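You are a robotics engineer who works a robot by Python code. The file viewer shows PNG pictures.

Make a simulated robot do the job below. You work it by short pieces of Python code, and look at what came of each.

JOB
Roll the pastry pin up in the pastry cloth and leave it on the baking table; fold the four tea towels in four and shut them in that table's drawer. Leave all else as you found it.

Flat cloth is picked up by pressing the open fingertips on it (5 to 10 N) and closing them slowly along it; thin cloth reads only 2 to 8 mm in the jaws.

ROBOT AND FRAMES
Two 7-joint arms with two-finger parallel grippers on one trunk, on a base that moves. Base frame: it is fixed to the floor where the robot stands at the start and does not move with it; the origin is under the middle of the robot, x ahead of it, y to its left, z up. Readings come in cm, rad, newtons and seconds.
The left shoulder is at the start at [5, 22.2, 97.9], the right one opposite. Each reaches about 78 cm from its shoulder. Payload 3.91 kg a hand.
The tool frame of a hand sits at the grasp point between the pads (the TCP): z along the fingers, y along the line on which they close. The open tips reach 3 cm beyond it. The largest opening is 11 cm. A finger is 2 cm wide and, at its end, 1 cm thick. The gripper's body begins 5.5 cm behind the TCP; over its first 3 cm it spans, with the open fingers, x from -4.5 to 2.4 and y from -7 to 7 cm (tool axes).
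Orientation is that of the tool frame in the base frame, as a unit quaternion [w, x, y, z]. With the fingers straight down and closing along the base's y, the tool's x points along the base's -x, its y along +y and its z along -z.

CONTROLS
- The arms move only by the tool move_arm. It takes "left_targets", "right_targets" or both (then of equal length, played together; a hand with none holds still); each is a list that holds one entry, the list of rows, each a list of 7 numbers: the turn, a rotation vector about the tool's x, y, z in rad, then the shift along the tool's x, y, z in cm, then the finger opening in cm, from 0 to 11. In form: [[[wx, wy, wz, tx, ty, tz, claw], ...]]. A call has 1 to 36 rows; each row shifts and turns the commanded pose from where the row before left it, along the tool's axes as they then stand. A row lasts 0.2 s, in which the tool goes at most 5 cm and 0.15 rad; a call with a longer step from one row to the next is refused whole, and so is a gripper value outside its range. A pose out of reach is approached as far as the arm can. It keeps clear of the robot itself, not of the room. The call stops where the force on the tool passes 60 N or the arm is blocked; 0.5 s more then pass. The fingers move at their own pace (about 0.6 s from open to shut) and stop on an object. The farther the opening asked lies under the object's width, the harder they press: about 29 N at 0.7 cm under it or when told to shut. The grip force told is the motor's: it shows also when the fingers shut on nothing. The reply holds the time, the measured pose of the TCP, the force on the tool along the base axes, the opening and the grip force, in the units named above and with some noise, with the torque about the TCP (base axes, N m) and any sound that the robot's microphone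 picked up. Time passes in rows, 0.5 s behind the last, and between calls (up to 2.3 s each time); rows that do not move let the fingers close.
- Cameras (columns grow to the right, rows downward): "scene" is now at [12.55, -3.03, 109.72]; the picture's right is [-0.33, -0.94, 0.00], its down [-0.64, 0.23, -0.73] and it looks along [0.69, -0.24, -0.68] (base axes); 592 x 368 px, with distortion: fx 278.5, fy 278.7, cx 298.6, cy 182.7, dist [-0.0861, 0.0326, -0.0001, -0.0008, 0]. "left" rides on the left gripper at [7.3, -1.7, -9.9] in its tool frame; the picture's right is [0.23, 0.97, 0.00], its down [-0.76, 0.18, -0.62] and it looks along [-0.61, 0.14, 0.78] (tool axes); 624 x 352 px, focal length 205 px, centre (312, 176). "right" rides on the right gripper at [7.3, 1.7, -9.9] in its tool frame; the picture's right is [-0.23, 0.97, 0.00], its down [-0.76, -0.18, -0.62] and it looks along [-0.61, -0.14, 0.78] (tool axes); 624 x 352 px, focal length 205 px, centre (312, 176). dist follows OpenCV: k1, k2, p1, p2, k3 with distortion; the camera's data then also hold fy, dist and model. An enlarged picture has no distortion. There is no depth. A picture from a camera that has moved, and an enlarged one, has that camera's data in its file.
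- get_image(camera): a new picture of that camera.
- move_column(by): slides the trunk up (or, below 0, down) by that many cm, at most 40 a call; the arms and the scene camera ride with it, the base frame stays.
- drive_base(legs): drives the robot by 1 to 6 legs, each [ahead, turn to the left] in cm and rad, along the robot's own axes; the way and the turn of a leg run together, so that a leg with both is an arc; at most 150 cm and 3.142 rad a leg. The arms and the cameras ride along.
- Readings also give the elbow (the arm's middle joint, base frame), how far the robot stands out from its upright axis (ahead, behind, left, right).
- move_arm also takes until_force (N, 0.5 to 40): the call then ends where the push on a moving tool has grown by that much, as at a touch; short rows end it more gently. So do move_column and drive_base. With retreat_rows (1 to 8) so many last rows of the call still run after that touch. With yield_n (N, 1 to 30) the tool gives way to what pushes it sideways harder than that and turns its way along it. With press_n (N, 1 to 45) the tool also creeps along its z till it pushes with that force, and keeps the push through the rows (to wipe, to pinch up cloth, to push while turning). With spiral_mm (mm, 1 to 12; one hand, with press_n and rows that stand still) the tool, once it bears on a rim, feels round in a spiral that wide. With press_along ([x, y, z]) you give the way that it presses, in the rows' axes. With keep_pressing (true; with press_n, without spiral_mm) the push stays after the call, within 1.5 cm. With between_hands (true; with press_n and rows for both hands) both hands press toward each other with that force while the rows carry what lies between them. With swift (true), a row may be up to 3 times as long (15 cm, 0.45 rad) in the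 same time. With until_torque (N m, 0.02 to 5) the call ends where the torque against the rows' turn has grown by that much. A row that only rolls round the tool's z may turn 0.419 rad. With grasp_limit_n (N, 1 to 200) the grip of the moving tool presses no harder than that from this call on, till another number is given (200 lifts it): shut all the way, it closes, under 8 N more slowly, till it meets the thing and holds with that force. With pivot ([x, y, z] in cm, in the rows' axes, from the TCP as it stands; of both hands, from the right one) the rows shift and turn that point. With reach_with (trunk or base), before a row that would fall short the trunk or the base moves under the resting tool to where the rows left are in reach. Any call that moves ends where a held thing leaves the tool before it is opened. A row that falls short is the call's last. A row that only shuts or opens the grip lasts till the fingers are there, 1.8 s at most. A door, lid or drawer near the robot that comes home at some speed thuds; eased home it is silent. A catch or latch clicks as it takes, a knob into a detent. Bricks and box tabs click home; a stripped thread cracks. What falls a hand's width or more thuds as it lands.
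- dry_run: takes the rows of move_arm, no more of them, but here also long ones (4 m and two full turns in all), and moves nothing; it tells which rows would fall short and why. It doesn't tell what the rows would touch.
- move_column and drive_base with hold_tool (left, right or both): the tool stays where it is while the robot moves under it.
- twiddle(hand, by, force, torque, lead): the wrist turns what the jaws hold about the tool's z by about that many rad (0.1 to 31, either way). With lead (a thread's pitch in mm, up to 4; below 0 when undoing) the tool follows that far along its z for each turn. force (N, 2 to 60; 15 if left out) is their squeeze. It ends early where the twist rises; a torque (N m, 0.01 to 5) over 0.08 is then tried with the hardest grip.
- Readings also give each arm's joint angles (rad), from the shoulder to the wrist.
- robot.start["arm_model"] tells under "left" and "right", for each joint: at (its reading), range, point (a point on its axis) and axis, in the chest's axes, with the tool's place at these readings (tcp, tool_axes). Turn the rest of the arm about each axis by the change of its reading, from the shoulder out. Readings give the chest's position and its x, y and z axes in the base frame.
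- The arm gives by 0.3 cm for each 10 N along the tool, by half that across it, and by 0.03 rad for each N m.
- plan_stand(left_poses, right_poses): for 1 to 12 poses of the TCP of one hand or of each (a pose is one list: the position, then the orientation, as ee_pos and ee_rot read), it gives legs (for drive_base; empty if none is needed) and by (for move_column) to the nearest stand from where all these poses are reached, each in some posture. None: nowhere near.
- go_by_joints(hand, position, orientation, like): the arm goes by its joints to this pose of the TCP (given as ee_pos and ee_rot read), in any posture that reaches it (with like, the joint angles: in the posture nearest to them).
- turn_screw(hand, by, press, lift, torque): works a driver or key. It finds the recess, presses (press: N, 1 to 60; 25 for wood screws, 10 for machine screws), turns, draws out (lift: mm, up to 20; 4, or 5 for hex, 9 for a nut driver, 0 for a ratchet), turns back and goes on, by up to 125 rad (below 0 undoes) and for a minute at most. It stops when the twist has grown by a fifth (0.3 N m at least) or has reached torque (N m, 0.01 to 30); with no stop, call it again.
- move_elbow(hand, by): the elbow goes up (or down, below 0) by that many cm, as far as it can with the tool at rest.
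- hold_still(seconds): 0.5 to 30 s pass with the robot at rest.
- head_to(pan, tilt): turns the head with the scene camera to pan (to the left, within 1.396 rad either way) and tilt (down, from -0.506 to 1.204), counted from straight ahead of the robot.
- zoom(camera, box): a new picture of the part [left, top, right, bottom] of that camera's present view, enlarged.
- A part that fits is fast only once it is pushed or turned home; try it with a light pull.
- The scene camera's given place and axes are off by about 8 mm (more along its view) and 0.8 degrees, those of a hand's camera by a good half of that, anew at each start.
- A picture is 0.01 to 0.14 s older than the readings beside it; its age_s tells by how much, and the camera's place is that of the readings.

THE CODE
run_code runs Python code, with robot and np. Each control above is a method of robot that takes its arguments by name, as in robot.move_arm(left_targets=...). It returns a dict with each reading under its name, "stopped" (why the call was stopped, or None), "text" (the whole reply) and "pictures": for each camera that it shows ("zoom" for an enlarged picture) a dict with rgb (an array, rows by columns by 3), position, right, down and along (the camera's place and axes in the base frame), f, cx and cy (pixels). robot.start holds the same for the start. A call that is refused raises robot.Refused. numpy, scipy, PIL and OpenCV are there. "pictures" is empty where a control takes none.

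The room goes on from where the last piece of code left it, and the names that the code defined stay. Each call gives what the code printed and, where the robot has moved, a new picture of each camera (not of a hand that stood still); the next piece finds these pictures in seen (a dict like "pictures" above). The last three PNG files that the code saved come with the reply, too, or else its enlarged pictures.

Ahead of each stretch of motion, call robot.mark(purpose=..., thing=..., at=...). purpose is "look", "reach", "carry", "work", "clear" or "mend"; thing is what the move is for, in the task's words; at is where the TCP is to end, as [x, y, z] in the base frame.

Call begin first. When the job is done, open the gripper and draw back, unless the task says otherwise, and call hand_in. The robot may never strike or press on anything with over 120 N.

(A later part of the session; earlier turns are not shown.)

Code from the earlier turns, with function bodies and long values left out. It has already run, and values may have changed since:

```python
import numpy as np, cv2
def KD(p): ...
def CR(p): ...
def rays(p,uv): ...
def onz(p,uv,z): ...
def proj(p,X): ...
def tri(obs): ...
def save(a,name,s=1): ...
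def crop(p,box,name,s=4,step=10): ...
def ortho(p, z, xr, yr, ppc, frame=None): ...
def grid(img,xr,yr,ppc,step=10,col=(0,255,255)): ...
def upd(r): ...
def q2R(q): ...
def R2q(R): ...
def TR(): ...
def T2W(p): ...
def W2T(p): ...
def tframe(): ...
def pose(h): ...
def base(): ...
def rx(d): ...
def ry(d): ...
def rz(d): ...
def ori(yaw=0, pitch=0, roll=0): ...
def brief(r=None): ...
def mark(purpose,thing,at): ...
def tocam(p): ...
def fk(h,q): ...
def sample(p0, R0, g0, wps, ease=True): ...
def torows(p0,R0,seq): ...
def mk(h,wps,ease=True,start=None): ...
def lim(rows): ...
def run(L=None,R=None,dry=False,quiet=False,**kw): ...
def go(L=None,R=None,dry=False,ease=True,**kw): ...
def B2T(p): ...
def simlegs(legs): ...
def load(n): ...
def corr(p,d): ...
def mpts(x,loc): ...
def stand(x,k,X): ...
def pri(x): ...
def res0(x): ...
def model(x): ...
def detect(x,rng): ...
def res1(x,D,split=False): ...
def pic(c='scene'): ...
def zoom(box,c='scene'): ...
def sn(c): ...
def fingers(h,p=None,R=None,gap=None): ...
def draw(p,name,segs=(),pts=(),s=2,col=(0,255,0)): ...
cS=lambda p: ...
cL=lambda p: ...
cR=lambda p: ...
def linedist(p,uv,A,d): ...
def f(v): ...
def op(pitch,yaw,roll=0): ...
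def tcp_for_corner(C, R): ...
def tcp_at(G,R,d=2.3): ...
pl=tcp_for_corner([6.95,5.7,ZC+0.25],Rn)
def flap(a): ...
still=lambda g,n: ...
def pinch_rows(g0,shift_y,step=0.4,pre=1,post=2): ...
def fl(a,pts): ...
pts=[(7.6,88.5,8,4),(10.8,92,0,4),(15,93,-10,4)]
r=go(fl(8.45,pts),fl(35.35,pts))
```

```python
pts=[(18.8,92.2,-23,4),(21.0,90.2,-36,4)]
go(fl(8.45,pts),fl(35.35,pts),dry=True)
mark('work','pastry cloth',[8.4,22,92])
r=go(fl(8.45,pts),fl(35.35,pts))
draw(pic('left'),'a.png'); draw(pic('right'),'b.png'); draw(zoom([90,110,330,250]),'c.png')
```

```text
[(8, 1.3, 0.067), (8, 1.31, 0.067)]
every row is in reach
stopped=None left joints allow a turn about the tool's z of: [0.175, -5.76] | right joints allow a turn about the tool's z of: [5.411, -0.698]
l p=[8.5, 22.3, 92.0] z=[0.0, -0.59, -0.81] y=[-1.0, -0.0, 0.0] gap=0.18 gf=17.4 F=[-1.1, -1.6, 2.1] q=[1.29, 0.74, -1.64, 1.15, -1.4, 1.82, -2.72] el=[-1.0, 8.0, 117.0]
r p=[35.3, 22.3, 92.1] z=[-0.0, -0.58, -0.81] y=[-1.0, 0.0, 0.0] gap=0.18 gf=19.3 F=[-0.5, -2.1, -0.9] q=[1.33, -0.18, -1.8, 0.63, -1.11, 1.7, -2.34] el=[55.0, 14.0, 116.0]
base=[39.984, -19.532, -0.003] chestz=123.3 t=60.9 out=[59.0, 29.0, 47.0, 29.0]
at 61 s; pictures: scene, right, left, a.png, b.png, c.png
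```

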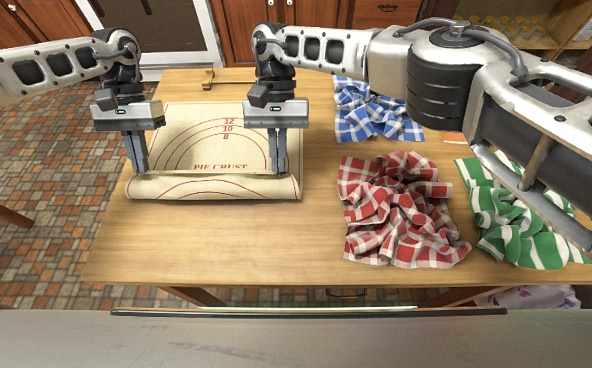

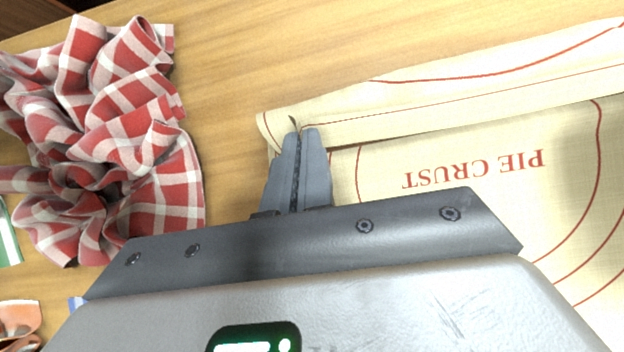

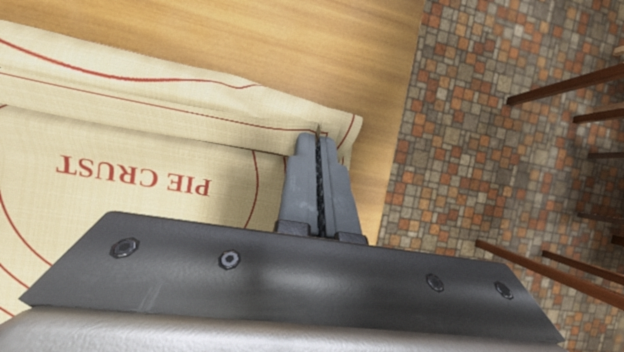

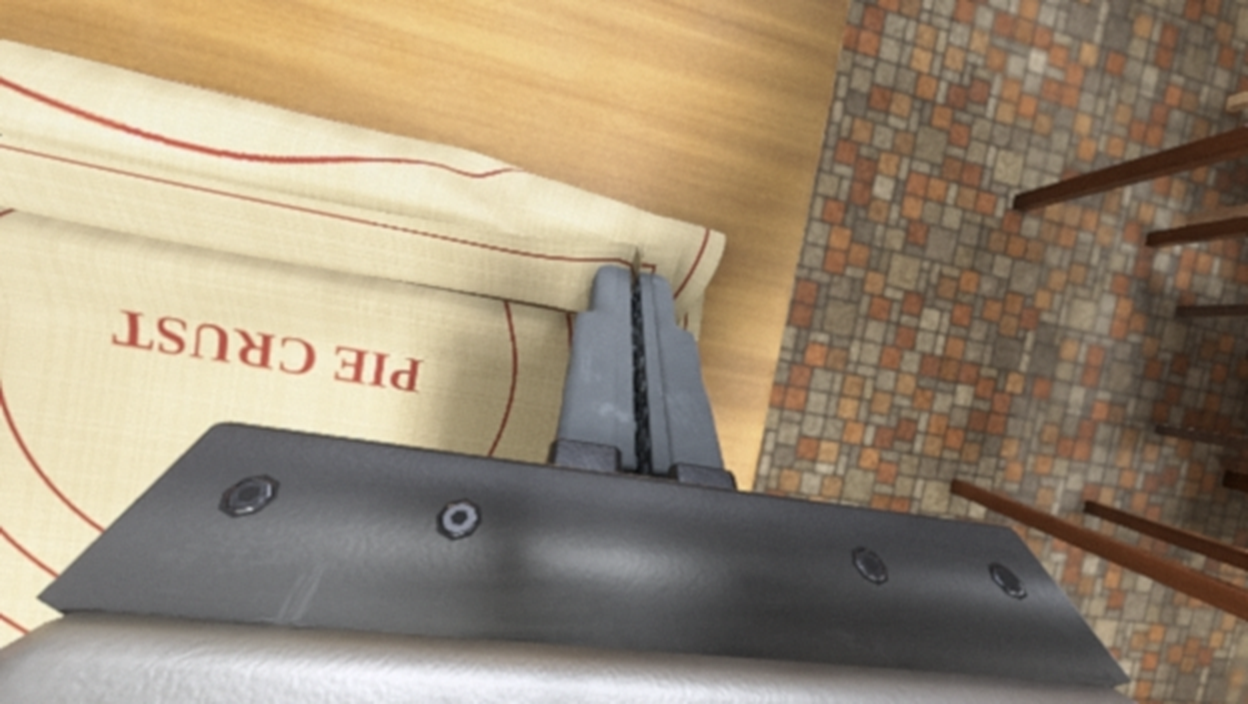

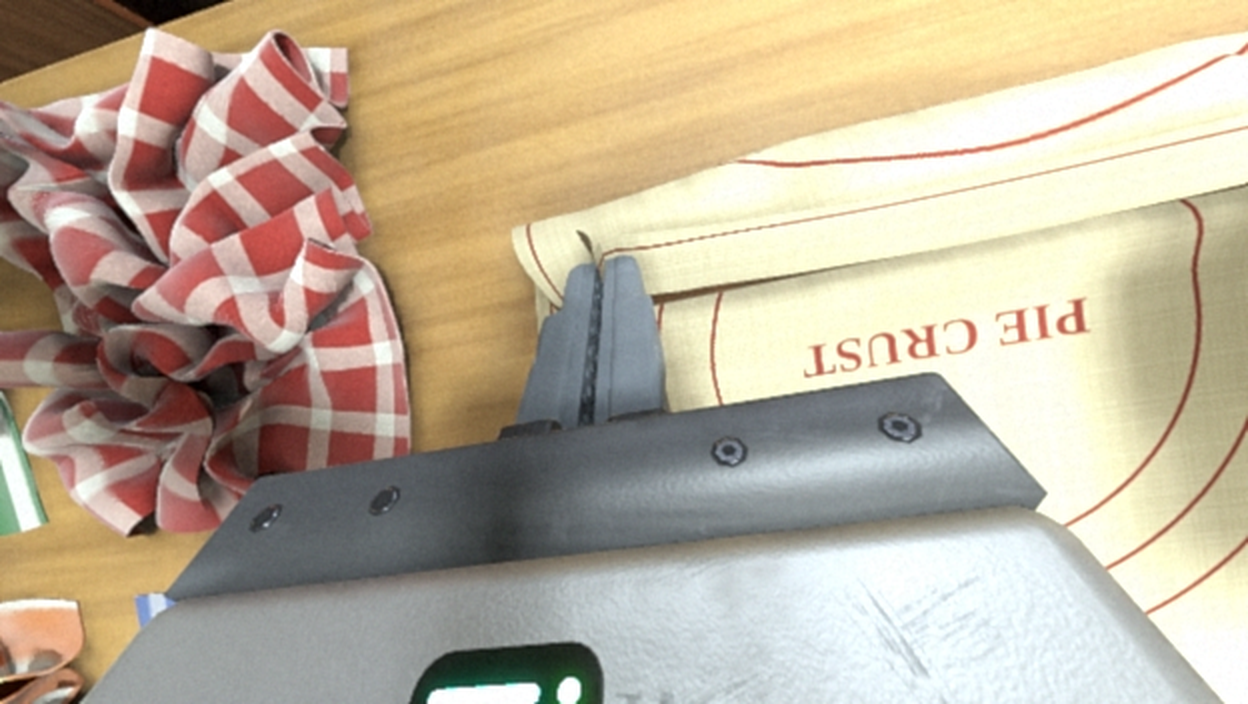

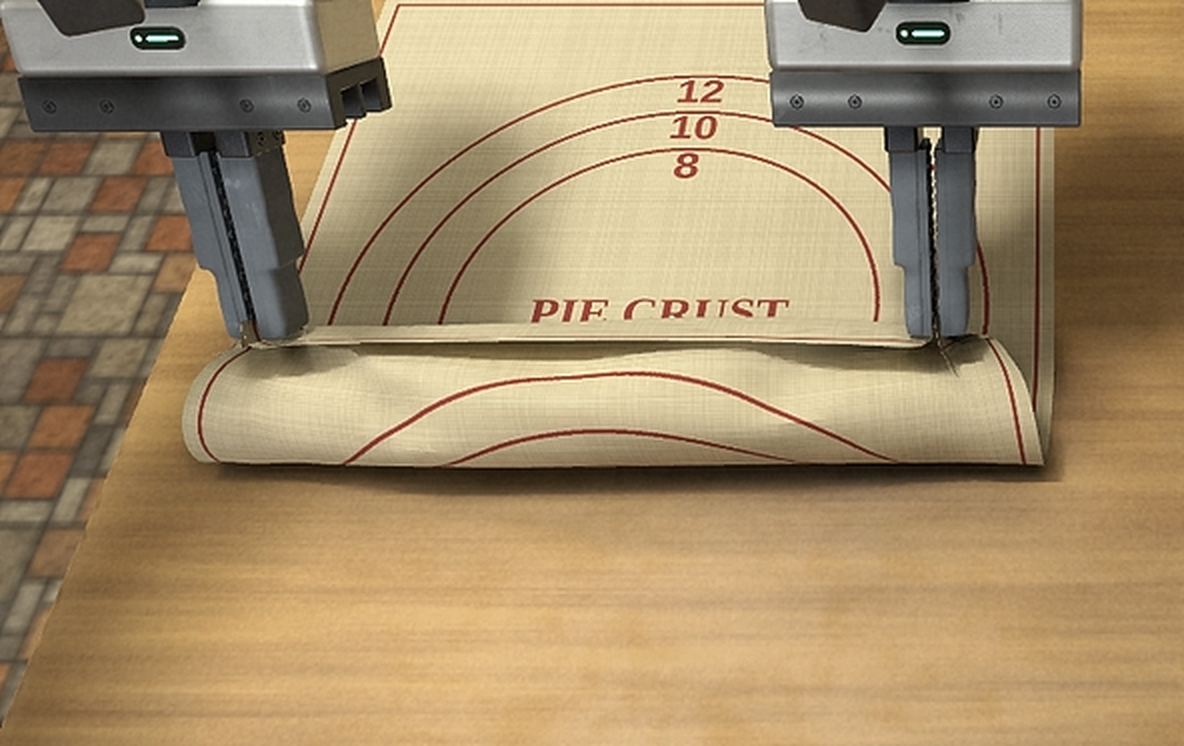

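```python
pL,RL=pose('left'); pR,RR=pose('right')
def rel(p,sg): return [(p+[sg*1.6,0.6,-0.3],None,3.6,3),(p+[sg*1.6,1.2,4.0],op(-20,0),5,4)]
mark('clear','pastry cloth',pL+[-1.6,1.2,4])
r=go(rel(pL,-1),rel(pR,1))
draw(pic('left'),'a.png'); draw(pic('right'),'b.png'); draw(zoom([90,110,330,250]),'c.png')
```

```text
stopped=None left joints allow a turn about the tool's z of: [0.349, -5.585] | right joints allow a turn about the tool's z of: [5.411, -0.873]
l p=[6.8, 23.6, 96.0] z=[0.0, -0.34, -0.94] y=[-1.0, 0.01, -0.01] gap=4.97 gf=0.1 F=[-1.6, -2.0, -0.8] q=[1.37, 0.94, -1.58, 1.43, -1.49, 1.69, -2.65] el=[-5.0, 4.0, 119.0]
r p=[36.9, 23.6, 96.0] z=[-0.0, -0.35, -0.94] y=[-1.0, 0.0, 0.0] gap=4.97 gf=0.0 F=[1.5, -1.3, -1.3] q=[1.51, 0.02, -1.82, 1.1, -1.2, 1.49, -2.11] el=[61.0, 15.0, 121.0]
base=[39.984, -19.532, -0.003] chestz=123.2 t=62.9 out=[55.0, 29.0, 51.0, 29.0]
at 63 s; pictures: scene, right, left, a.png, b.png, c.png
```

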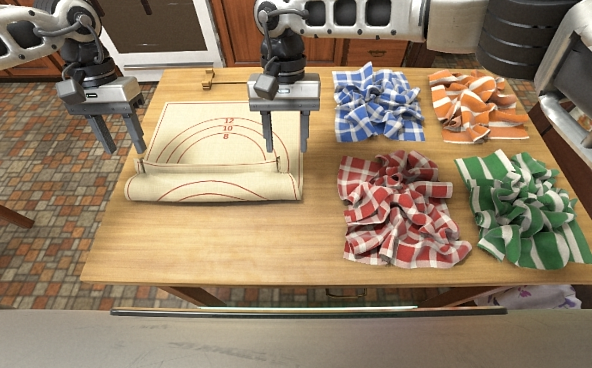

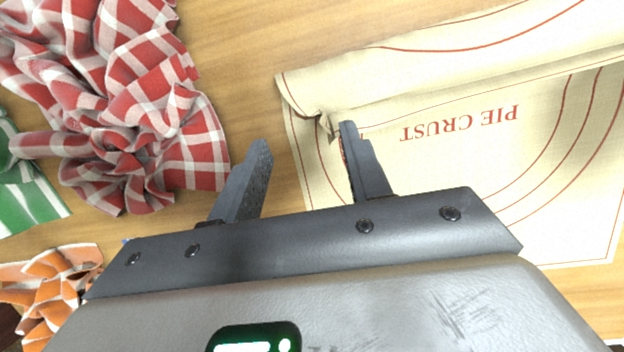

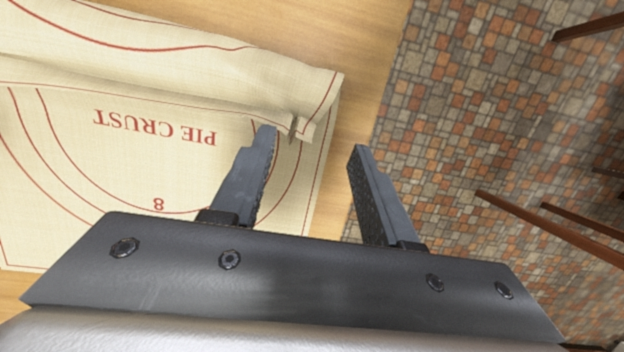

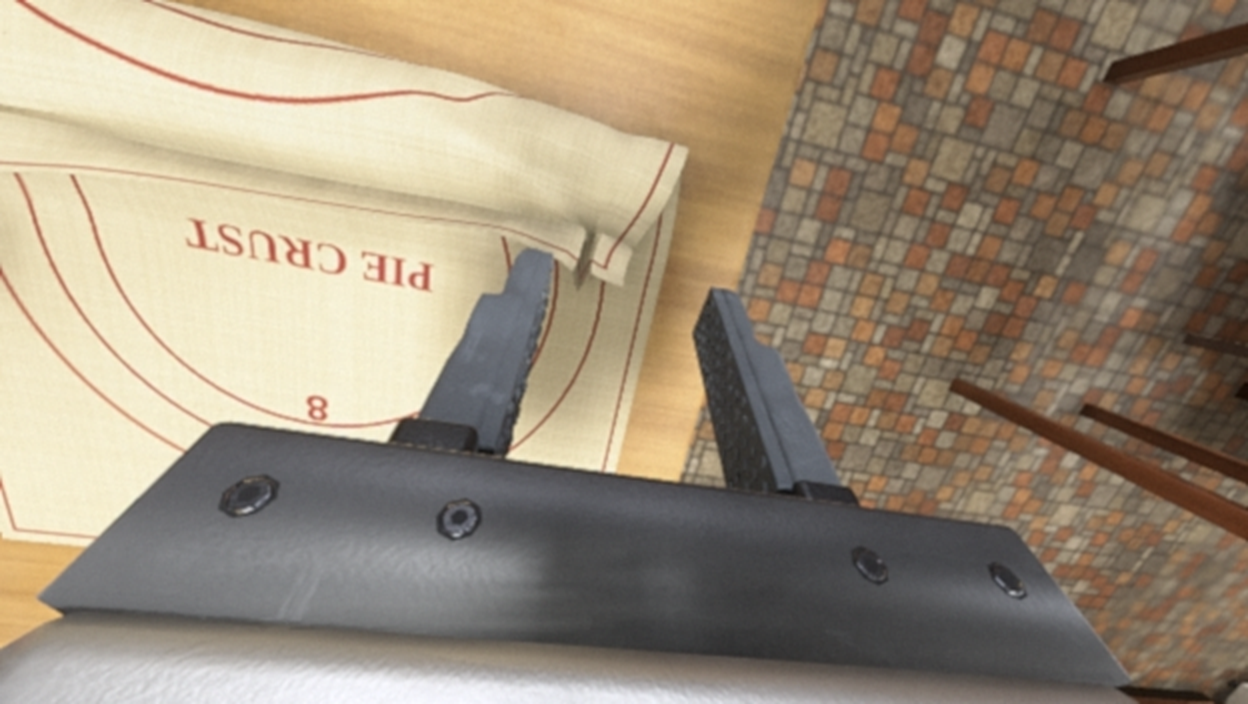

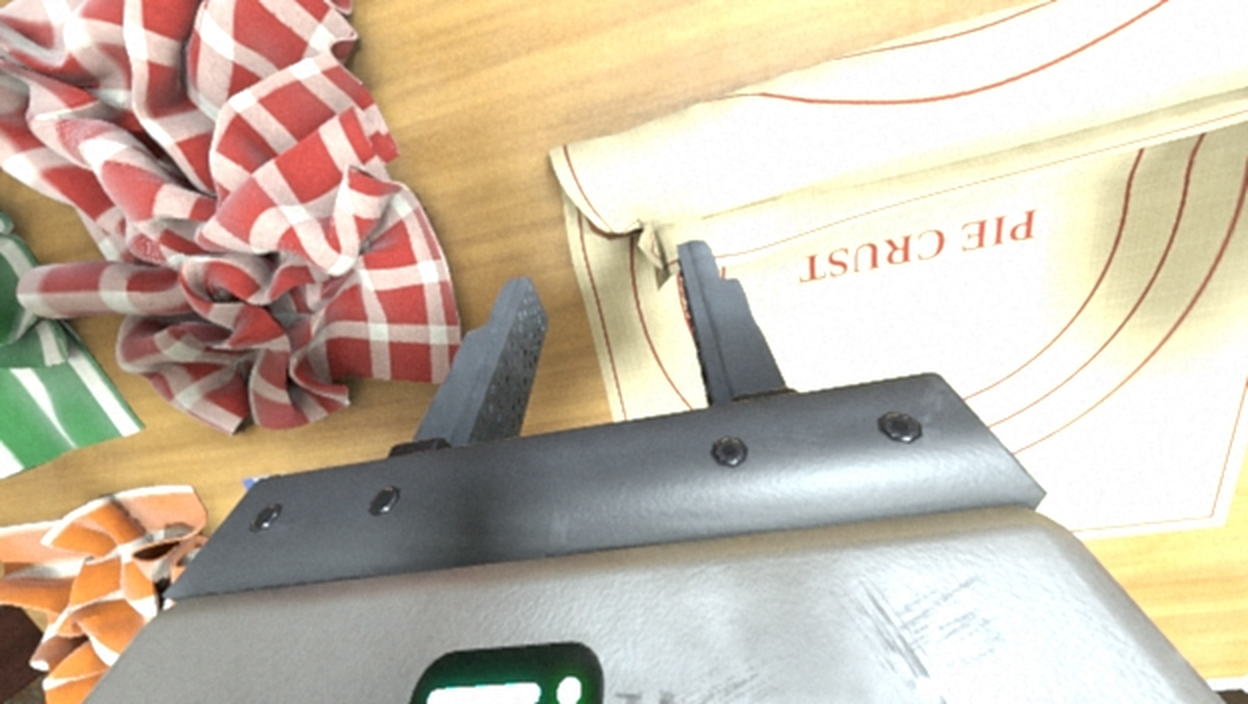

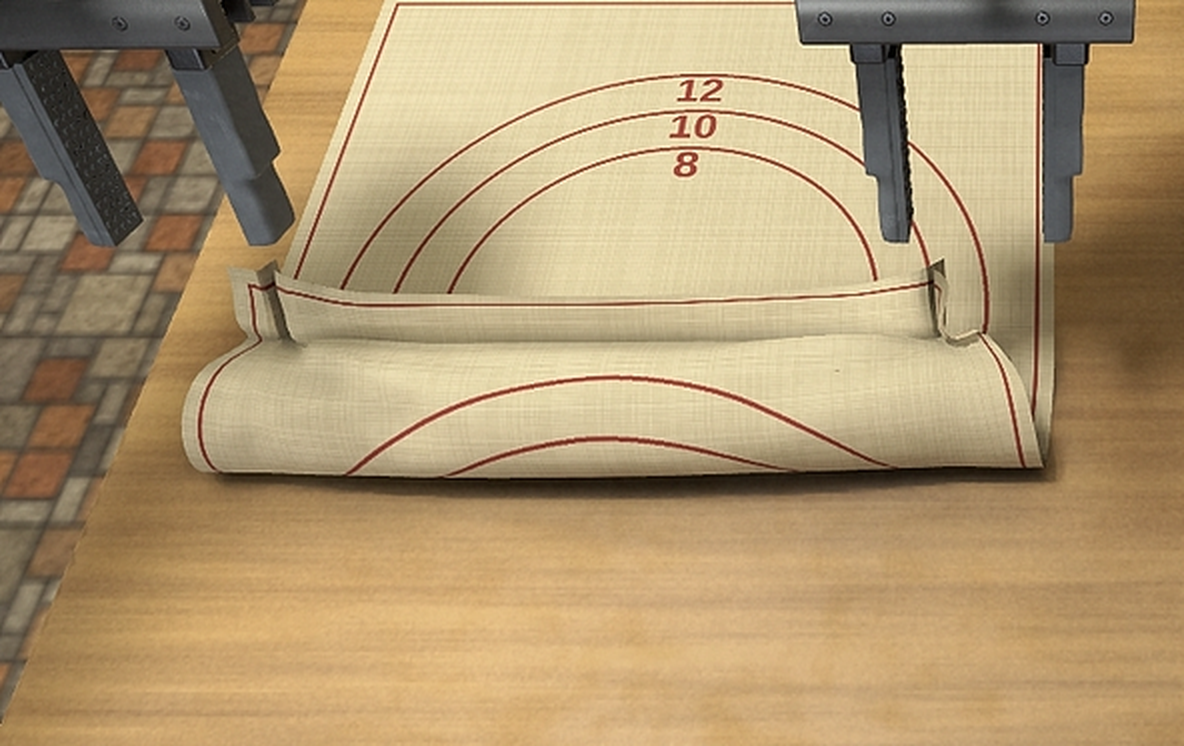

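```python
s=zoom([90,110,330,250]); l=pic('left'); rr=pic('right')
h2=lambda *a:np.array(a)/2
print('left red corner',tri([(s,h2(250,287)),(l,h2(608,268))]))
print('left ridge tip',tri([(s,h2(275,262)),(l,h2(578,289))]))
print('right ridge tip',tri([(s,h2(943,259)),(rr,h2(661,287))]))
# red line of the flap: intersect the scene rays with the plane through the left / right camera
def online(p1,uv,p2,uva,uvb):
    d=rays(p2,[uva,uvb]); n=np.cross(d[0],d[1]); r_=rays(p1,uv)[0]
    return p1['position']+r_*((p2['position']-p1['position'])@n)/(r_@n)
print('mid red',online(s,h2(500,306),l,h2(0,162),h2(300,189)), online(s,h2(750,300),rr,h2(850,214),h2(1240,100)))
print('ring top',online(s,h2(610,377),l,h2(250,98),h2(350,99)))
draw(zoom([280,20,380,160],'left'),'a.png'); draw(zoom([260,60,380,170],'right'),'b.png')
draw(s,'c.png',[(np.array([6,17.8,86.3])+2.3*np.array([0,np.cos(t_),np.sin(t_)]),np.array([38,17.8,86.3])+2.3*np.array([0,np.cos(t_),np.sin(t_)])) for t_ in np.radians([30,90,210])])
```

```text
left red corner (array([ 7.42602597, 22.23964549, 90.25669434]), [0.01, 0.01])
left ridge tip (array([ 8.41784816, 23.17116464, 90.72470284]), [0.02, 0.02])
right ridge tip (array([35.28734172, 23.57243155, 90.16665942]), [0.09, 0.09])
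mid red [17.59409291 21.52102983 89.89729162] [27.40047588 22.41529113 88.99755754]
ring top [22.02078065 19.08686505 88.37285256]
at 63 s; pictures: a.png, b.png, c.png
```

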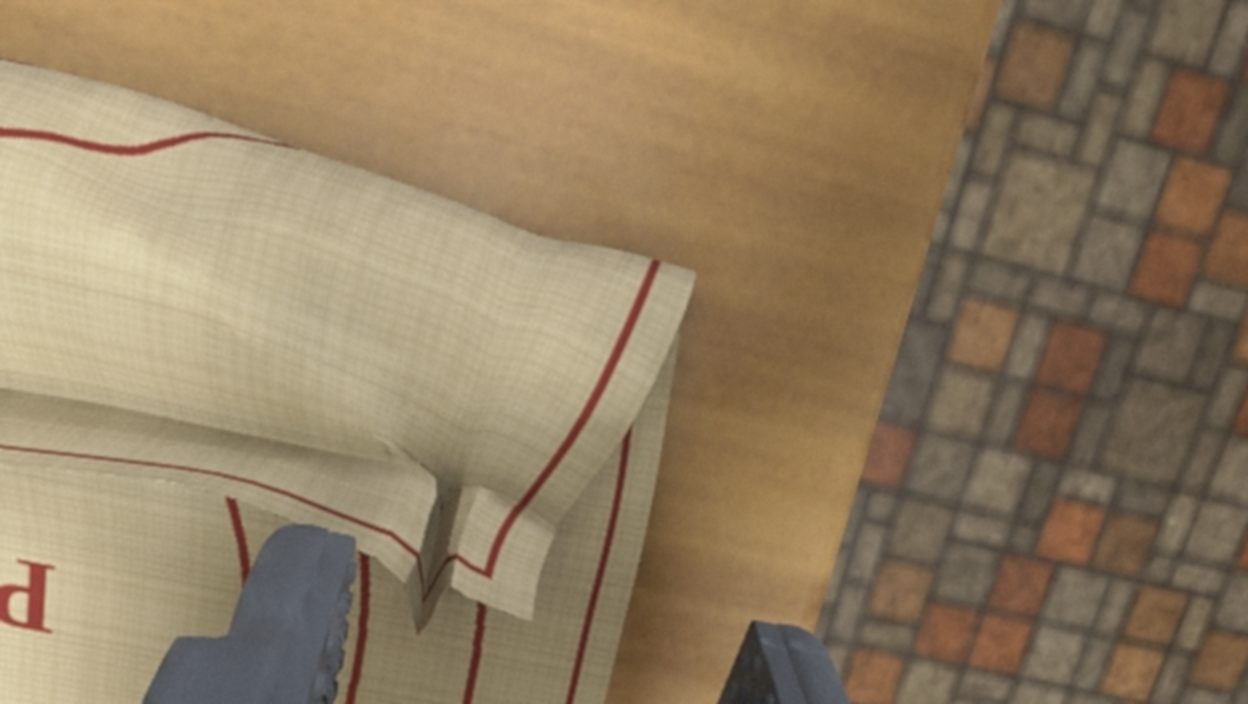

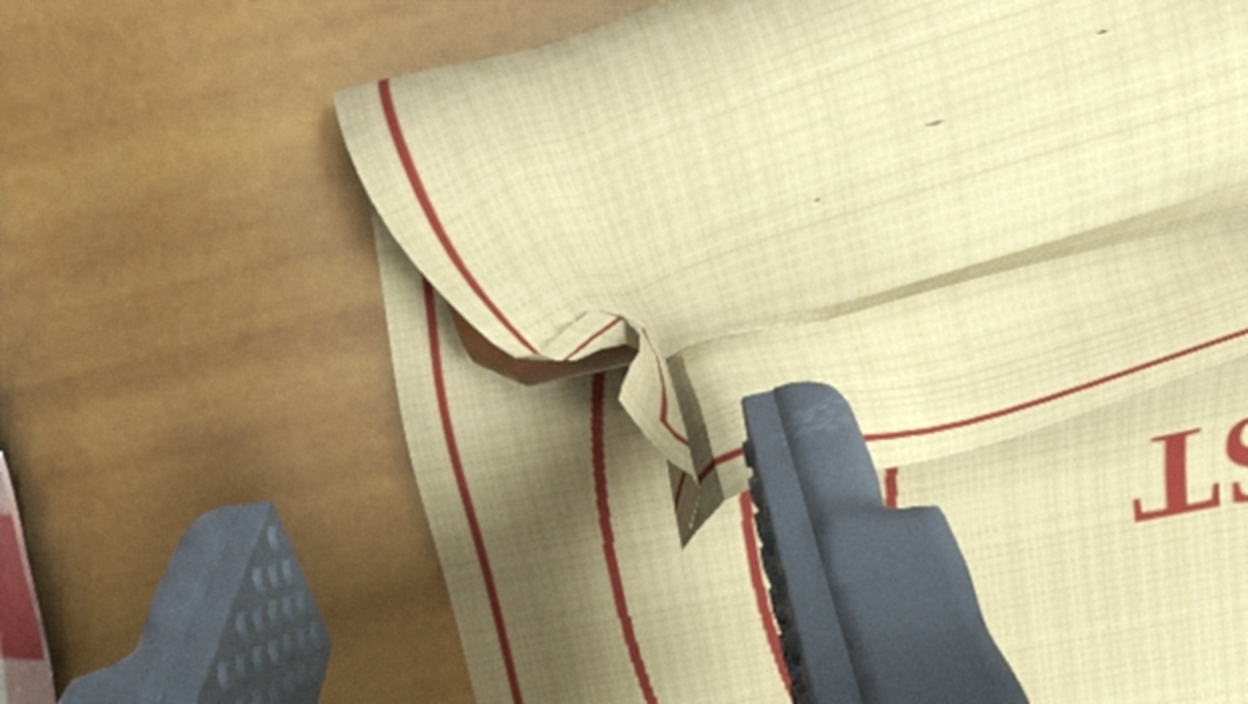

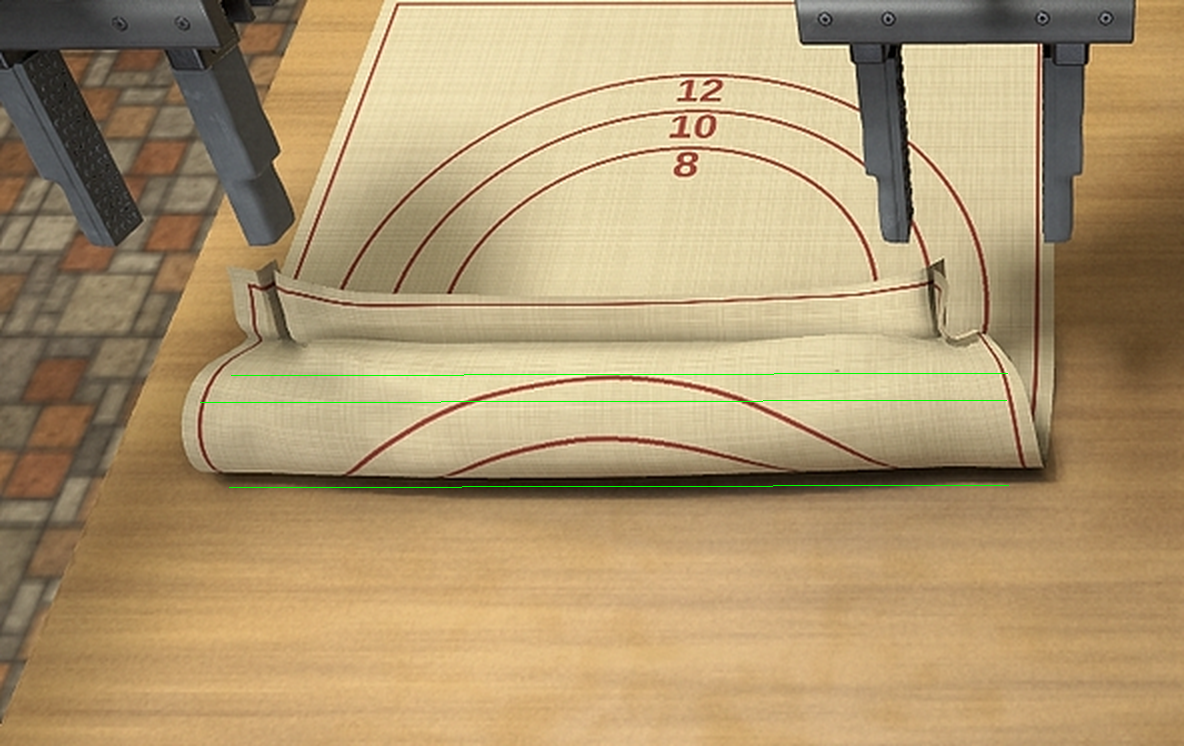

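```python
def tangent_b(p,uv,r_,zc,side):
    # b of a cylinder along a (radius r_, centre height zc) whose near (side=-1) or far (+1) outline passes through uv
    d=rays(p,uv)[0]; o=p['position']; d2=d[1:]/np.linalg.norm(d[1:]); n=np.array([-d2[1],d2[0]]); n*=np.sign(n[0])
    b=o[1]+(-side*r_-(zc-o[2])*n[1])/n[0]
    tt=((b-o[1])*d2[0]+(zc-o[2])*d2[1])/np.linalg.norm(d[1:])
    return round(float(o[0]+tt*d[0]),1),round(float(b),2)
zr_=zoom([260,60,380,170],'right')
print(tangent_b(zr_,h2(560,380),2.2,86.3,1))
print([tangent_b(s,h2(*u),2.35,86.3,-1) for u in[(230,472),(350,475),(600,477),(850,470),(1030,467)]])
def gp(a,b,z,pit,e,yaw):
    R=op(pit,yaw); return np.array([a,b,z])-R[:,2]*(3-e),R
def stroke(a,yaw,b0,p0,p1,e,r_=2.3,n=6,zc=86.3,g=3.5):
    W=[]
    for i in range(1,n+1):
        pit=p0+(p1-p0)*i/n; ph=np.radians(abs(pit)); dep=3.4*np.sin(ph)+e*np.cos(ph)-0.1
        lift=max(0,dep-2.05)
        P,R=gp(a,b0+r_*np.radians(p0-pit),zc+lift,pit,e,yaw); W.append((P,R,g,1))
    return W
def appr(a,yaw,b0):
    P,R=gp(a,b0,86.3,15,1.2,yaw)
    return [(np.array([a,17.2,94.2]),op(15,yaw*0.92),6.4,12),(np.array([a,16.2,91.7]),R,6.4,2),(P+[0,-0.1,1.6],R,6.4,3),(P,R,6.4,2)]
AL,AR=9.9,34.1
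go(appr(AL,90,18.7)+stroke(AL,90,18.7,15,-30,1.2),appr(AR,-90,18.7)+stroke(AR,-90,18.7,15,-30,1.2),dry=True)
for w in appr(AL,90,18.7): print(w[0].round(1),'far tip',(w[0]+w[1]@[0,-3.2,3]).round(1),'near tip',(w[0]+w[1]@[0,3.2,3]).round(1))
```

```text
(36.8, 19.2)
[(5.8, 18.58), (10.8, 18.43), (21.2, 18.3), (31.5, 18.6), (38.9, 18.72)]
[(25, 1.44, 0.158), (25, 1.44, 0.158)]
every row is in reach
[ 9.9 17.2 94.2] far tip [10.3 21.  92.1] near tip [ 9.5 14.9 90.5]
[ 9.9 16.2 91.7] far tip [ 9.9 20.1 89.6] near tip [ 9.9 13.9 88. ]
[ 9.9 18.1 89.6] far tip [ 9.9 22.  87.6] near tip [ 9.9 15.8 85.9]
[ 9.9 18.2 88. ] far tip [ 9.9 22.1 86. ] near tip [ 9.9 15.9 84.3]
at 63 s; pictures: scene, 097_zoom.png
```

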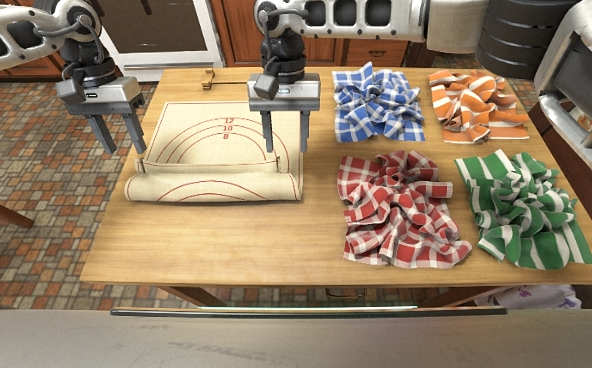

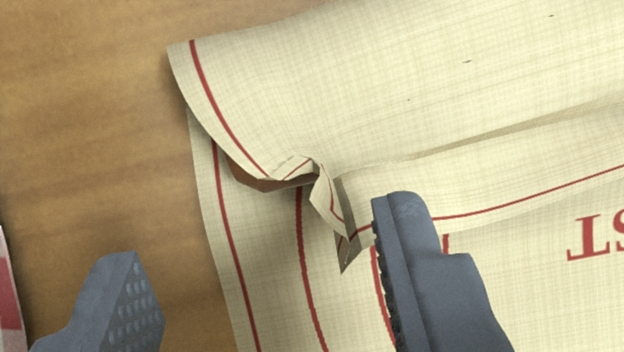

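```python
B0=19.05
def appr(a,yaw,b0):
    P,R=gp(a,b0,86.3,10,1.1,yaw)
    return [(np.array([a,17.6,94.6]),op(6,yaw*0.92),6.0,13),(np.array([a,16.8,92.0]),R,6.0,2),(P+[0,-0.1,1.7],R,6.0,3),(P,R,6.0,2)]
mark('reach','pastry pin in the pastry cloth',appr(AL,90,B0)[-1][0])
r=go(appr(AL,90,B0),appr(AR,-90,B0))
draw(pic('left'),'a.png'); draw(pic('right'),'b.png'); draw(zoom([90,110,330,250]),'c.png')
```

```text
stopped=None left joints allow a turn about the tool's z of: [2.443, -3.665] | right joints allow a turn about the tool's z of: [3.491, -3.142]
l p=[9.9, 18.7, 88.1] z=[-0.01, 0.17, -0.99] y=[0.0, -0.99, -0.17] gap=5.87 gf=0.0 F=[-2.1, -0.4, 0.5] q=[1.14, 1.2, -1.66, 2.0, -2.09, 1.1, -0.62] el=[-9.0, -3.0, 118.0]
r p=[34.1, 18.7, 88.2] z=[-0.0, 0.18, -0.98] y=[-0.0, 0.98, 0.18] gap=5.87 gf=0.0 F=[2.1, -1.5, 1.2] q=[1.61, -0.08, -2.17, 1.59, -1.75, 0.99, 0.19] el=[58.0, 15.0, 123.0]
base=[39.984, -19.532, -0.003] chestz=123.3 t=67.5 out=[43.0, 29.0, 56.0, 29.0]
at 68 s; pictures: scene, right, left, a.png, b.png, c.png
```

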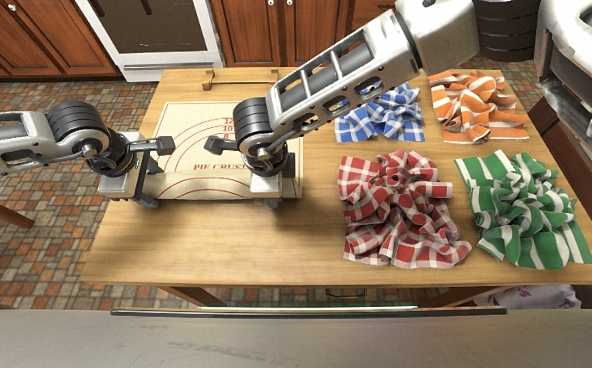

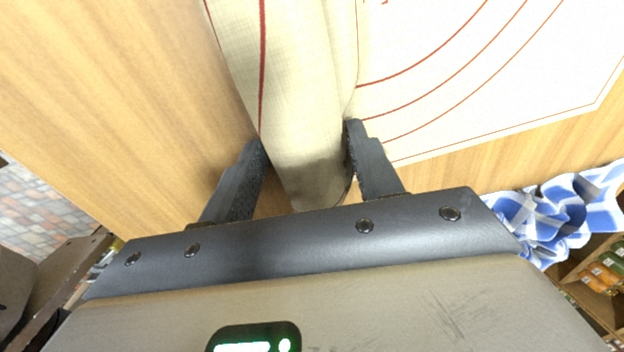

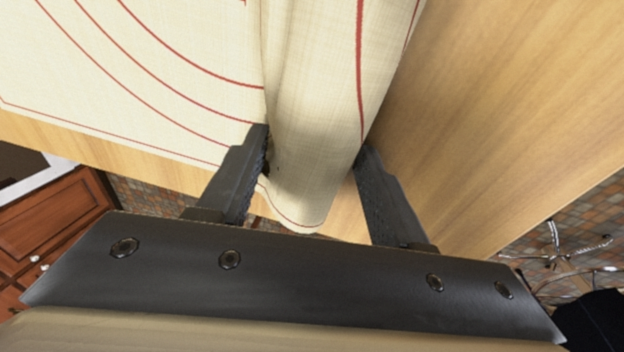

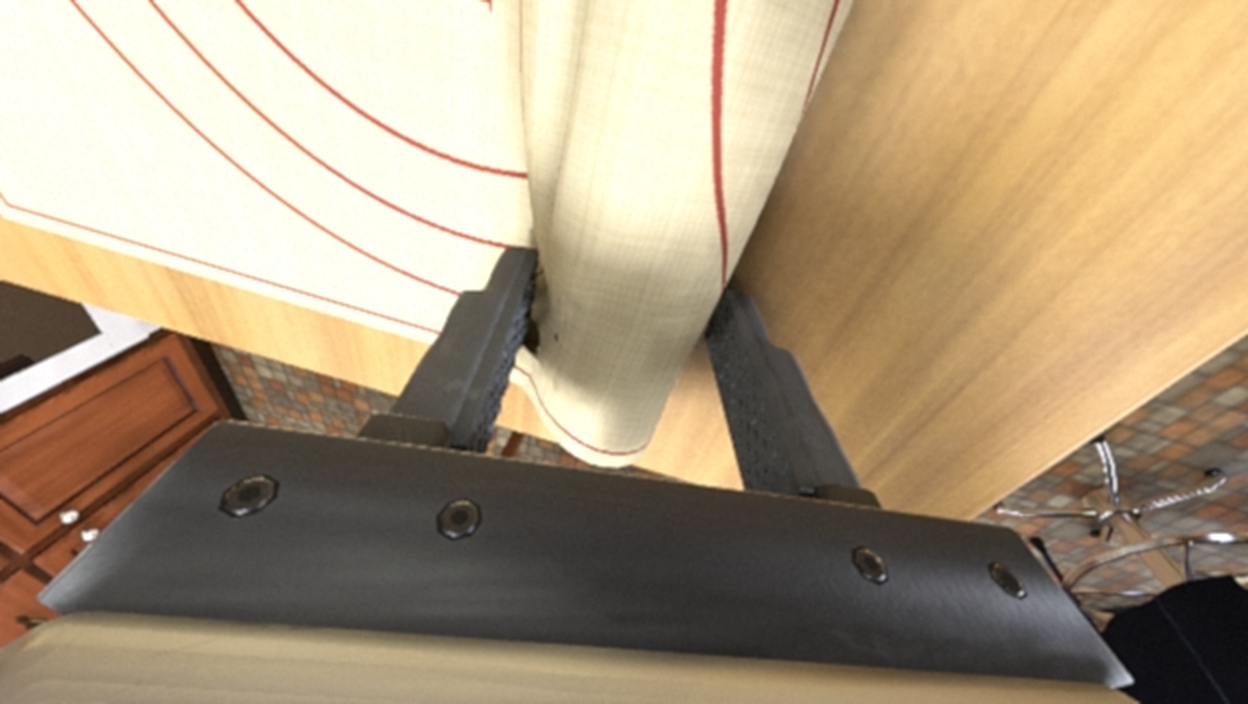

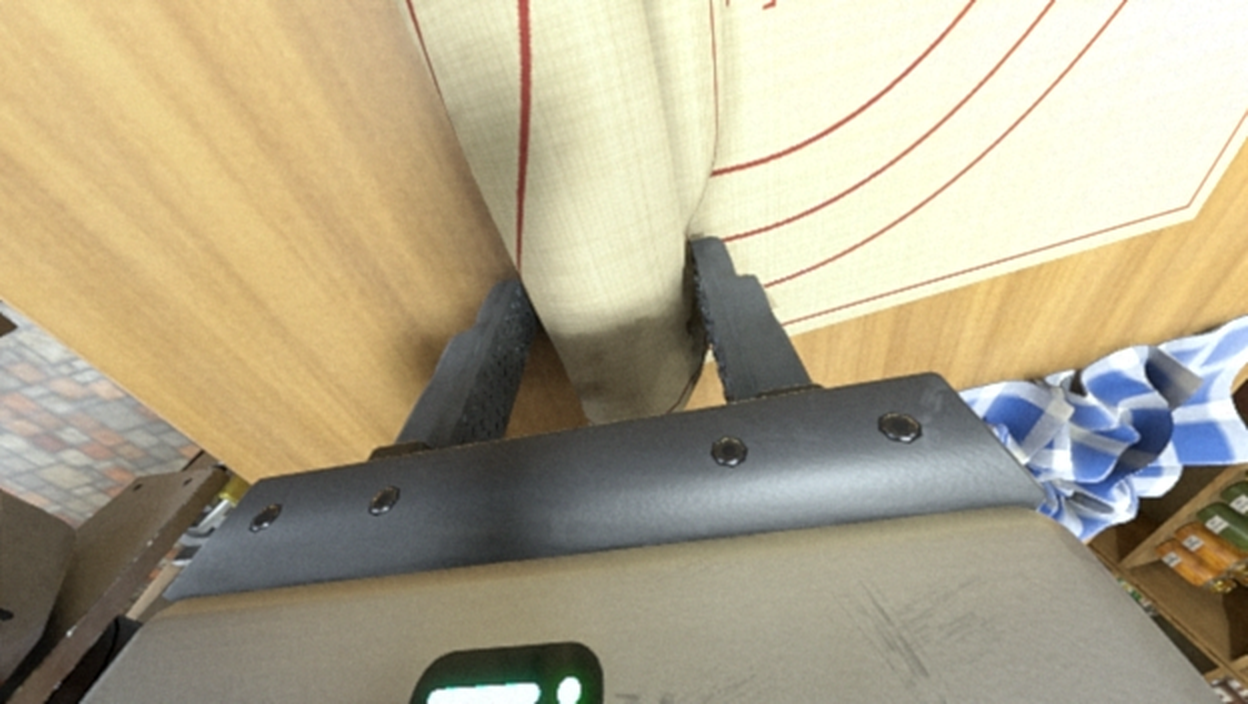

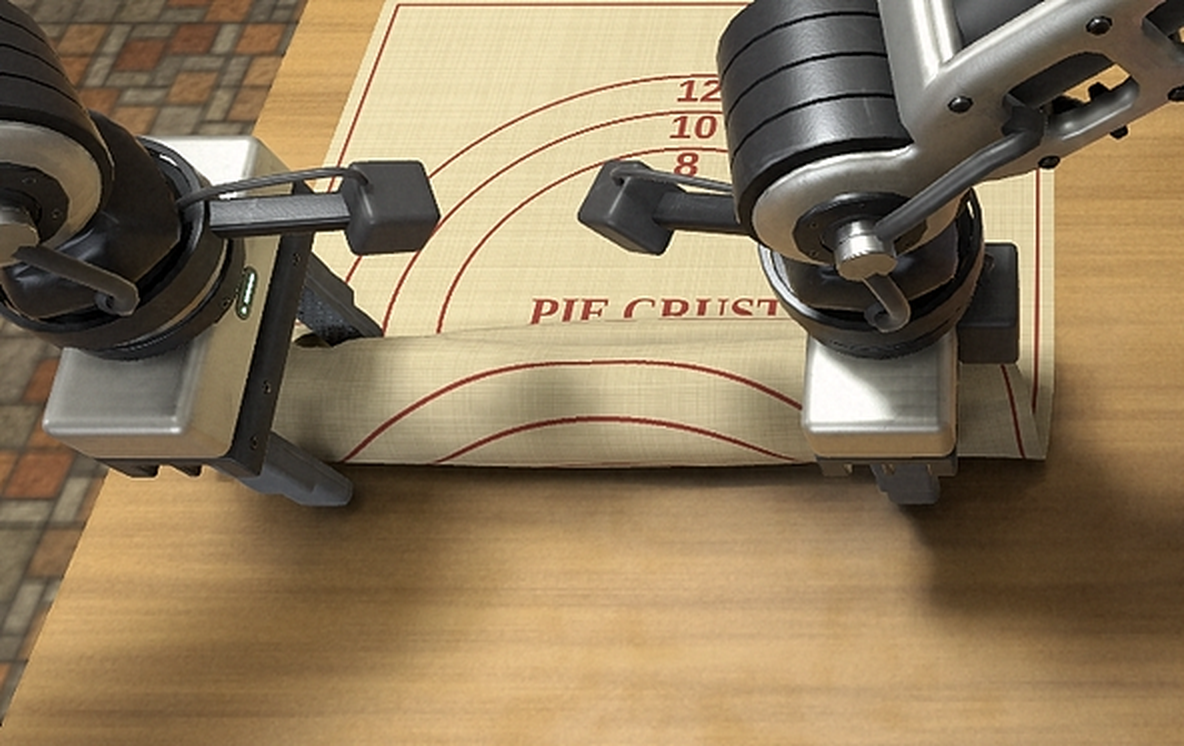

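```python
SL=[(None,None,4.2,2),(None,None,4.2,1)]+stroke(AL,90,B0,10,-30,1.1,n=6,g=4.2); SR=[(None,None,4.2,2),(None,None,4.2,1)]+stroke(AR,-90,B0,10,-30,1.1,n=6,g=4.2)
go(SL,SR,dry=True)
mark('work','pastry pin in the pastry cloth',SL[-1][0])
r=go(SL,SR)
draw(pic('left'),'a.png'); draw(pic('right'),'b.png'); draw(zoom([90,110,330,250]),'c.png')
```

```text
[(9, 0.5, 0.116), (9, 0.5, 0.119)]
every row is in reach
stopped=None left joints allow a turn about the tool's z of: [1.92, -4.014] | right joints allow a turn about the tool's z of: [3.84, -2.269]
l p=[9.9, 21.6, 88.4] z=[0.0, -0.5, -0.87] y=[-0.0, -0.87, 0.5] gap=4.62 gf=17.0 F=[-2.6, -1.8, -0.1] q=[1.22, 0.77, -1.63, 1.26, -1.47, 1.66, -1.09] el=[-2.0, 7.0, 115.0]
r p=[34.1, 21.6, 88.4] z=[0.0, -0.5, -0.87] y=[0.0, 0.87, -0.5] gap=4.62 gf=16.9 F=[0.9, 0.5, -0.3] q=[1.32, -0.2, -1.92, 0.69, -1.1, 1.53, -0.74] el=[54.0, 13.0, 115.0]
base=[39.984, -19.532, -0.003] chestz=123.3 t=70.2 out=[56.0, 29.0, 48.0, 29.0]
at 70 s; pictures: scene, right, left, a.png, b.png, c.png
```

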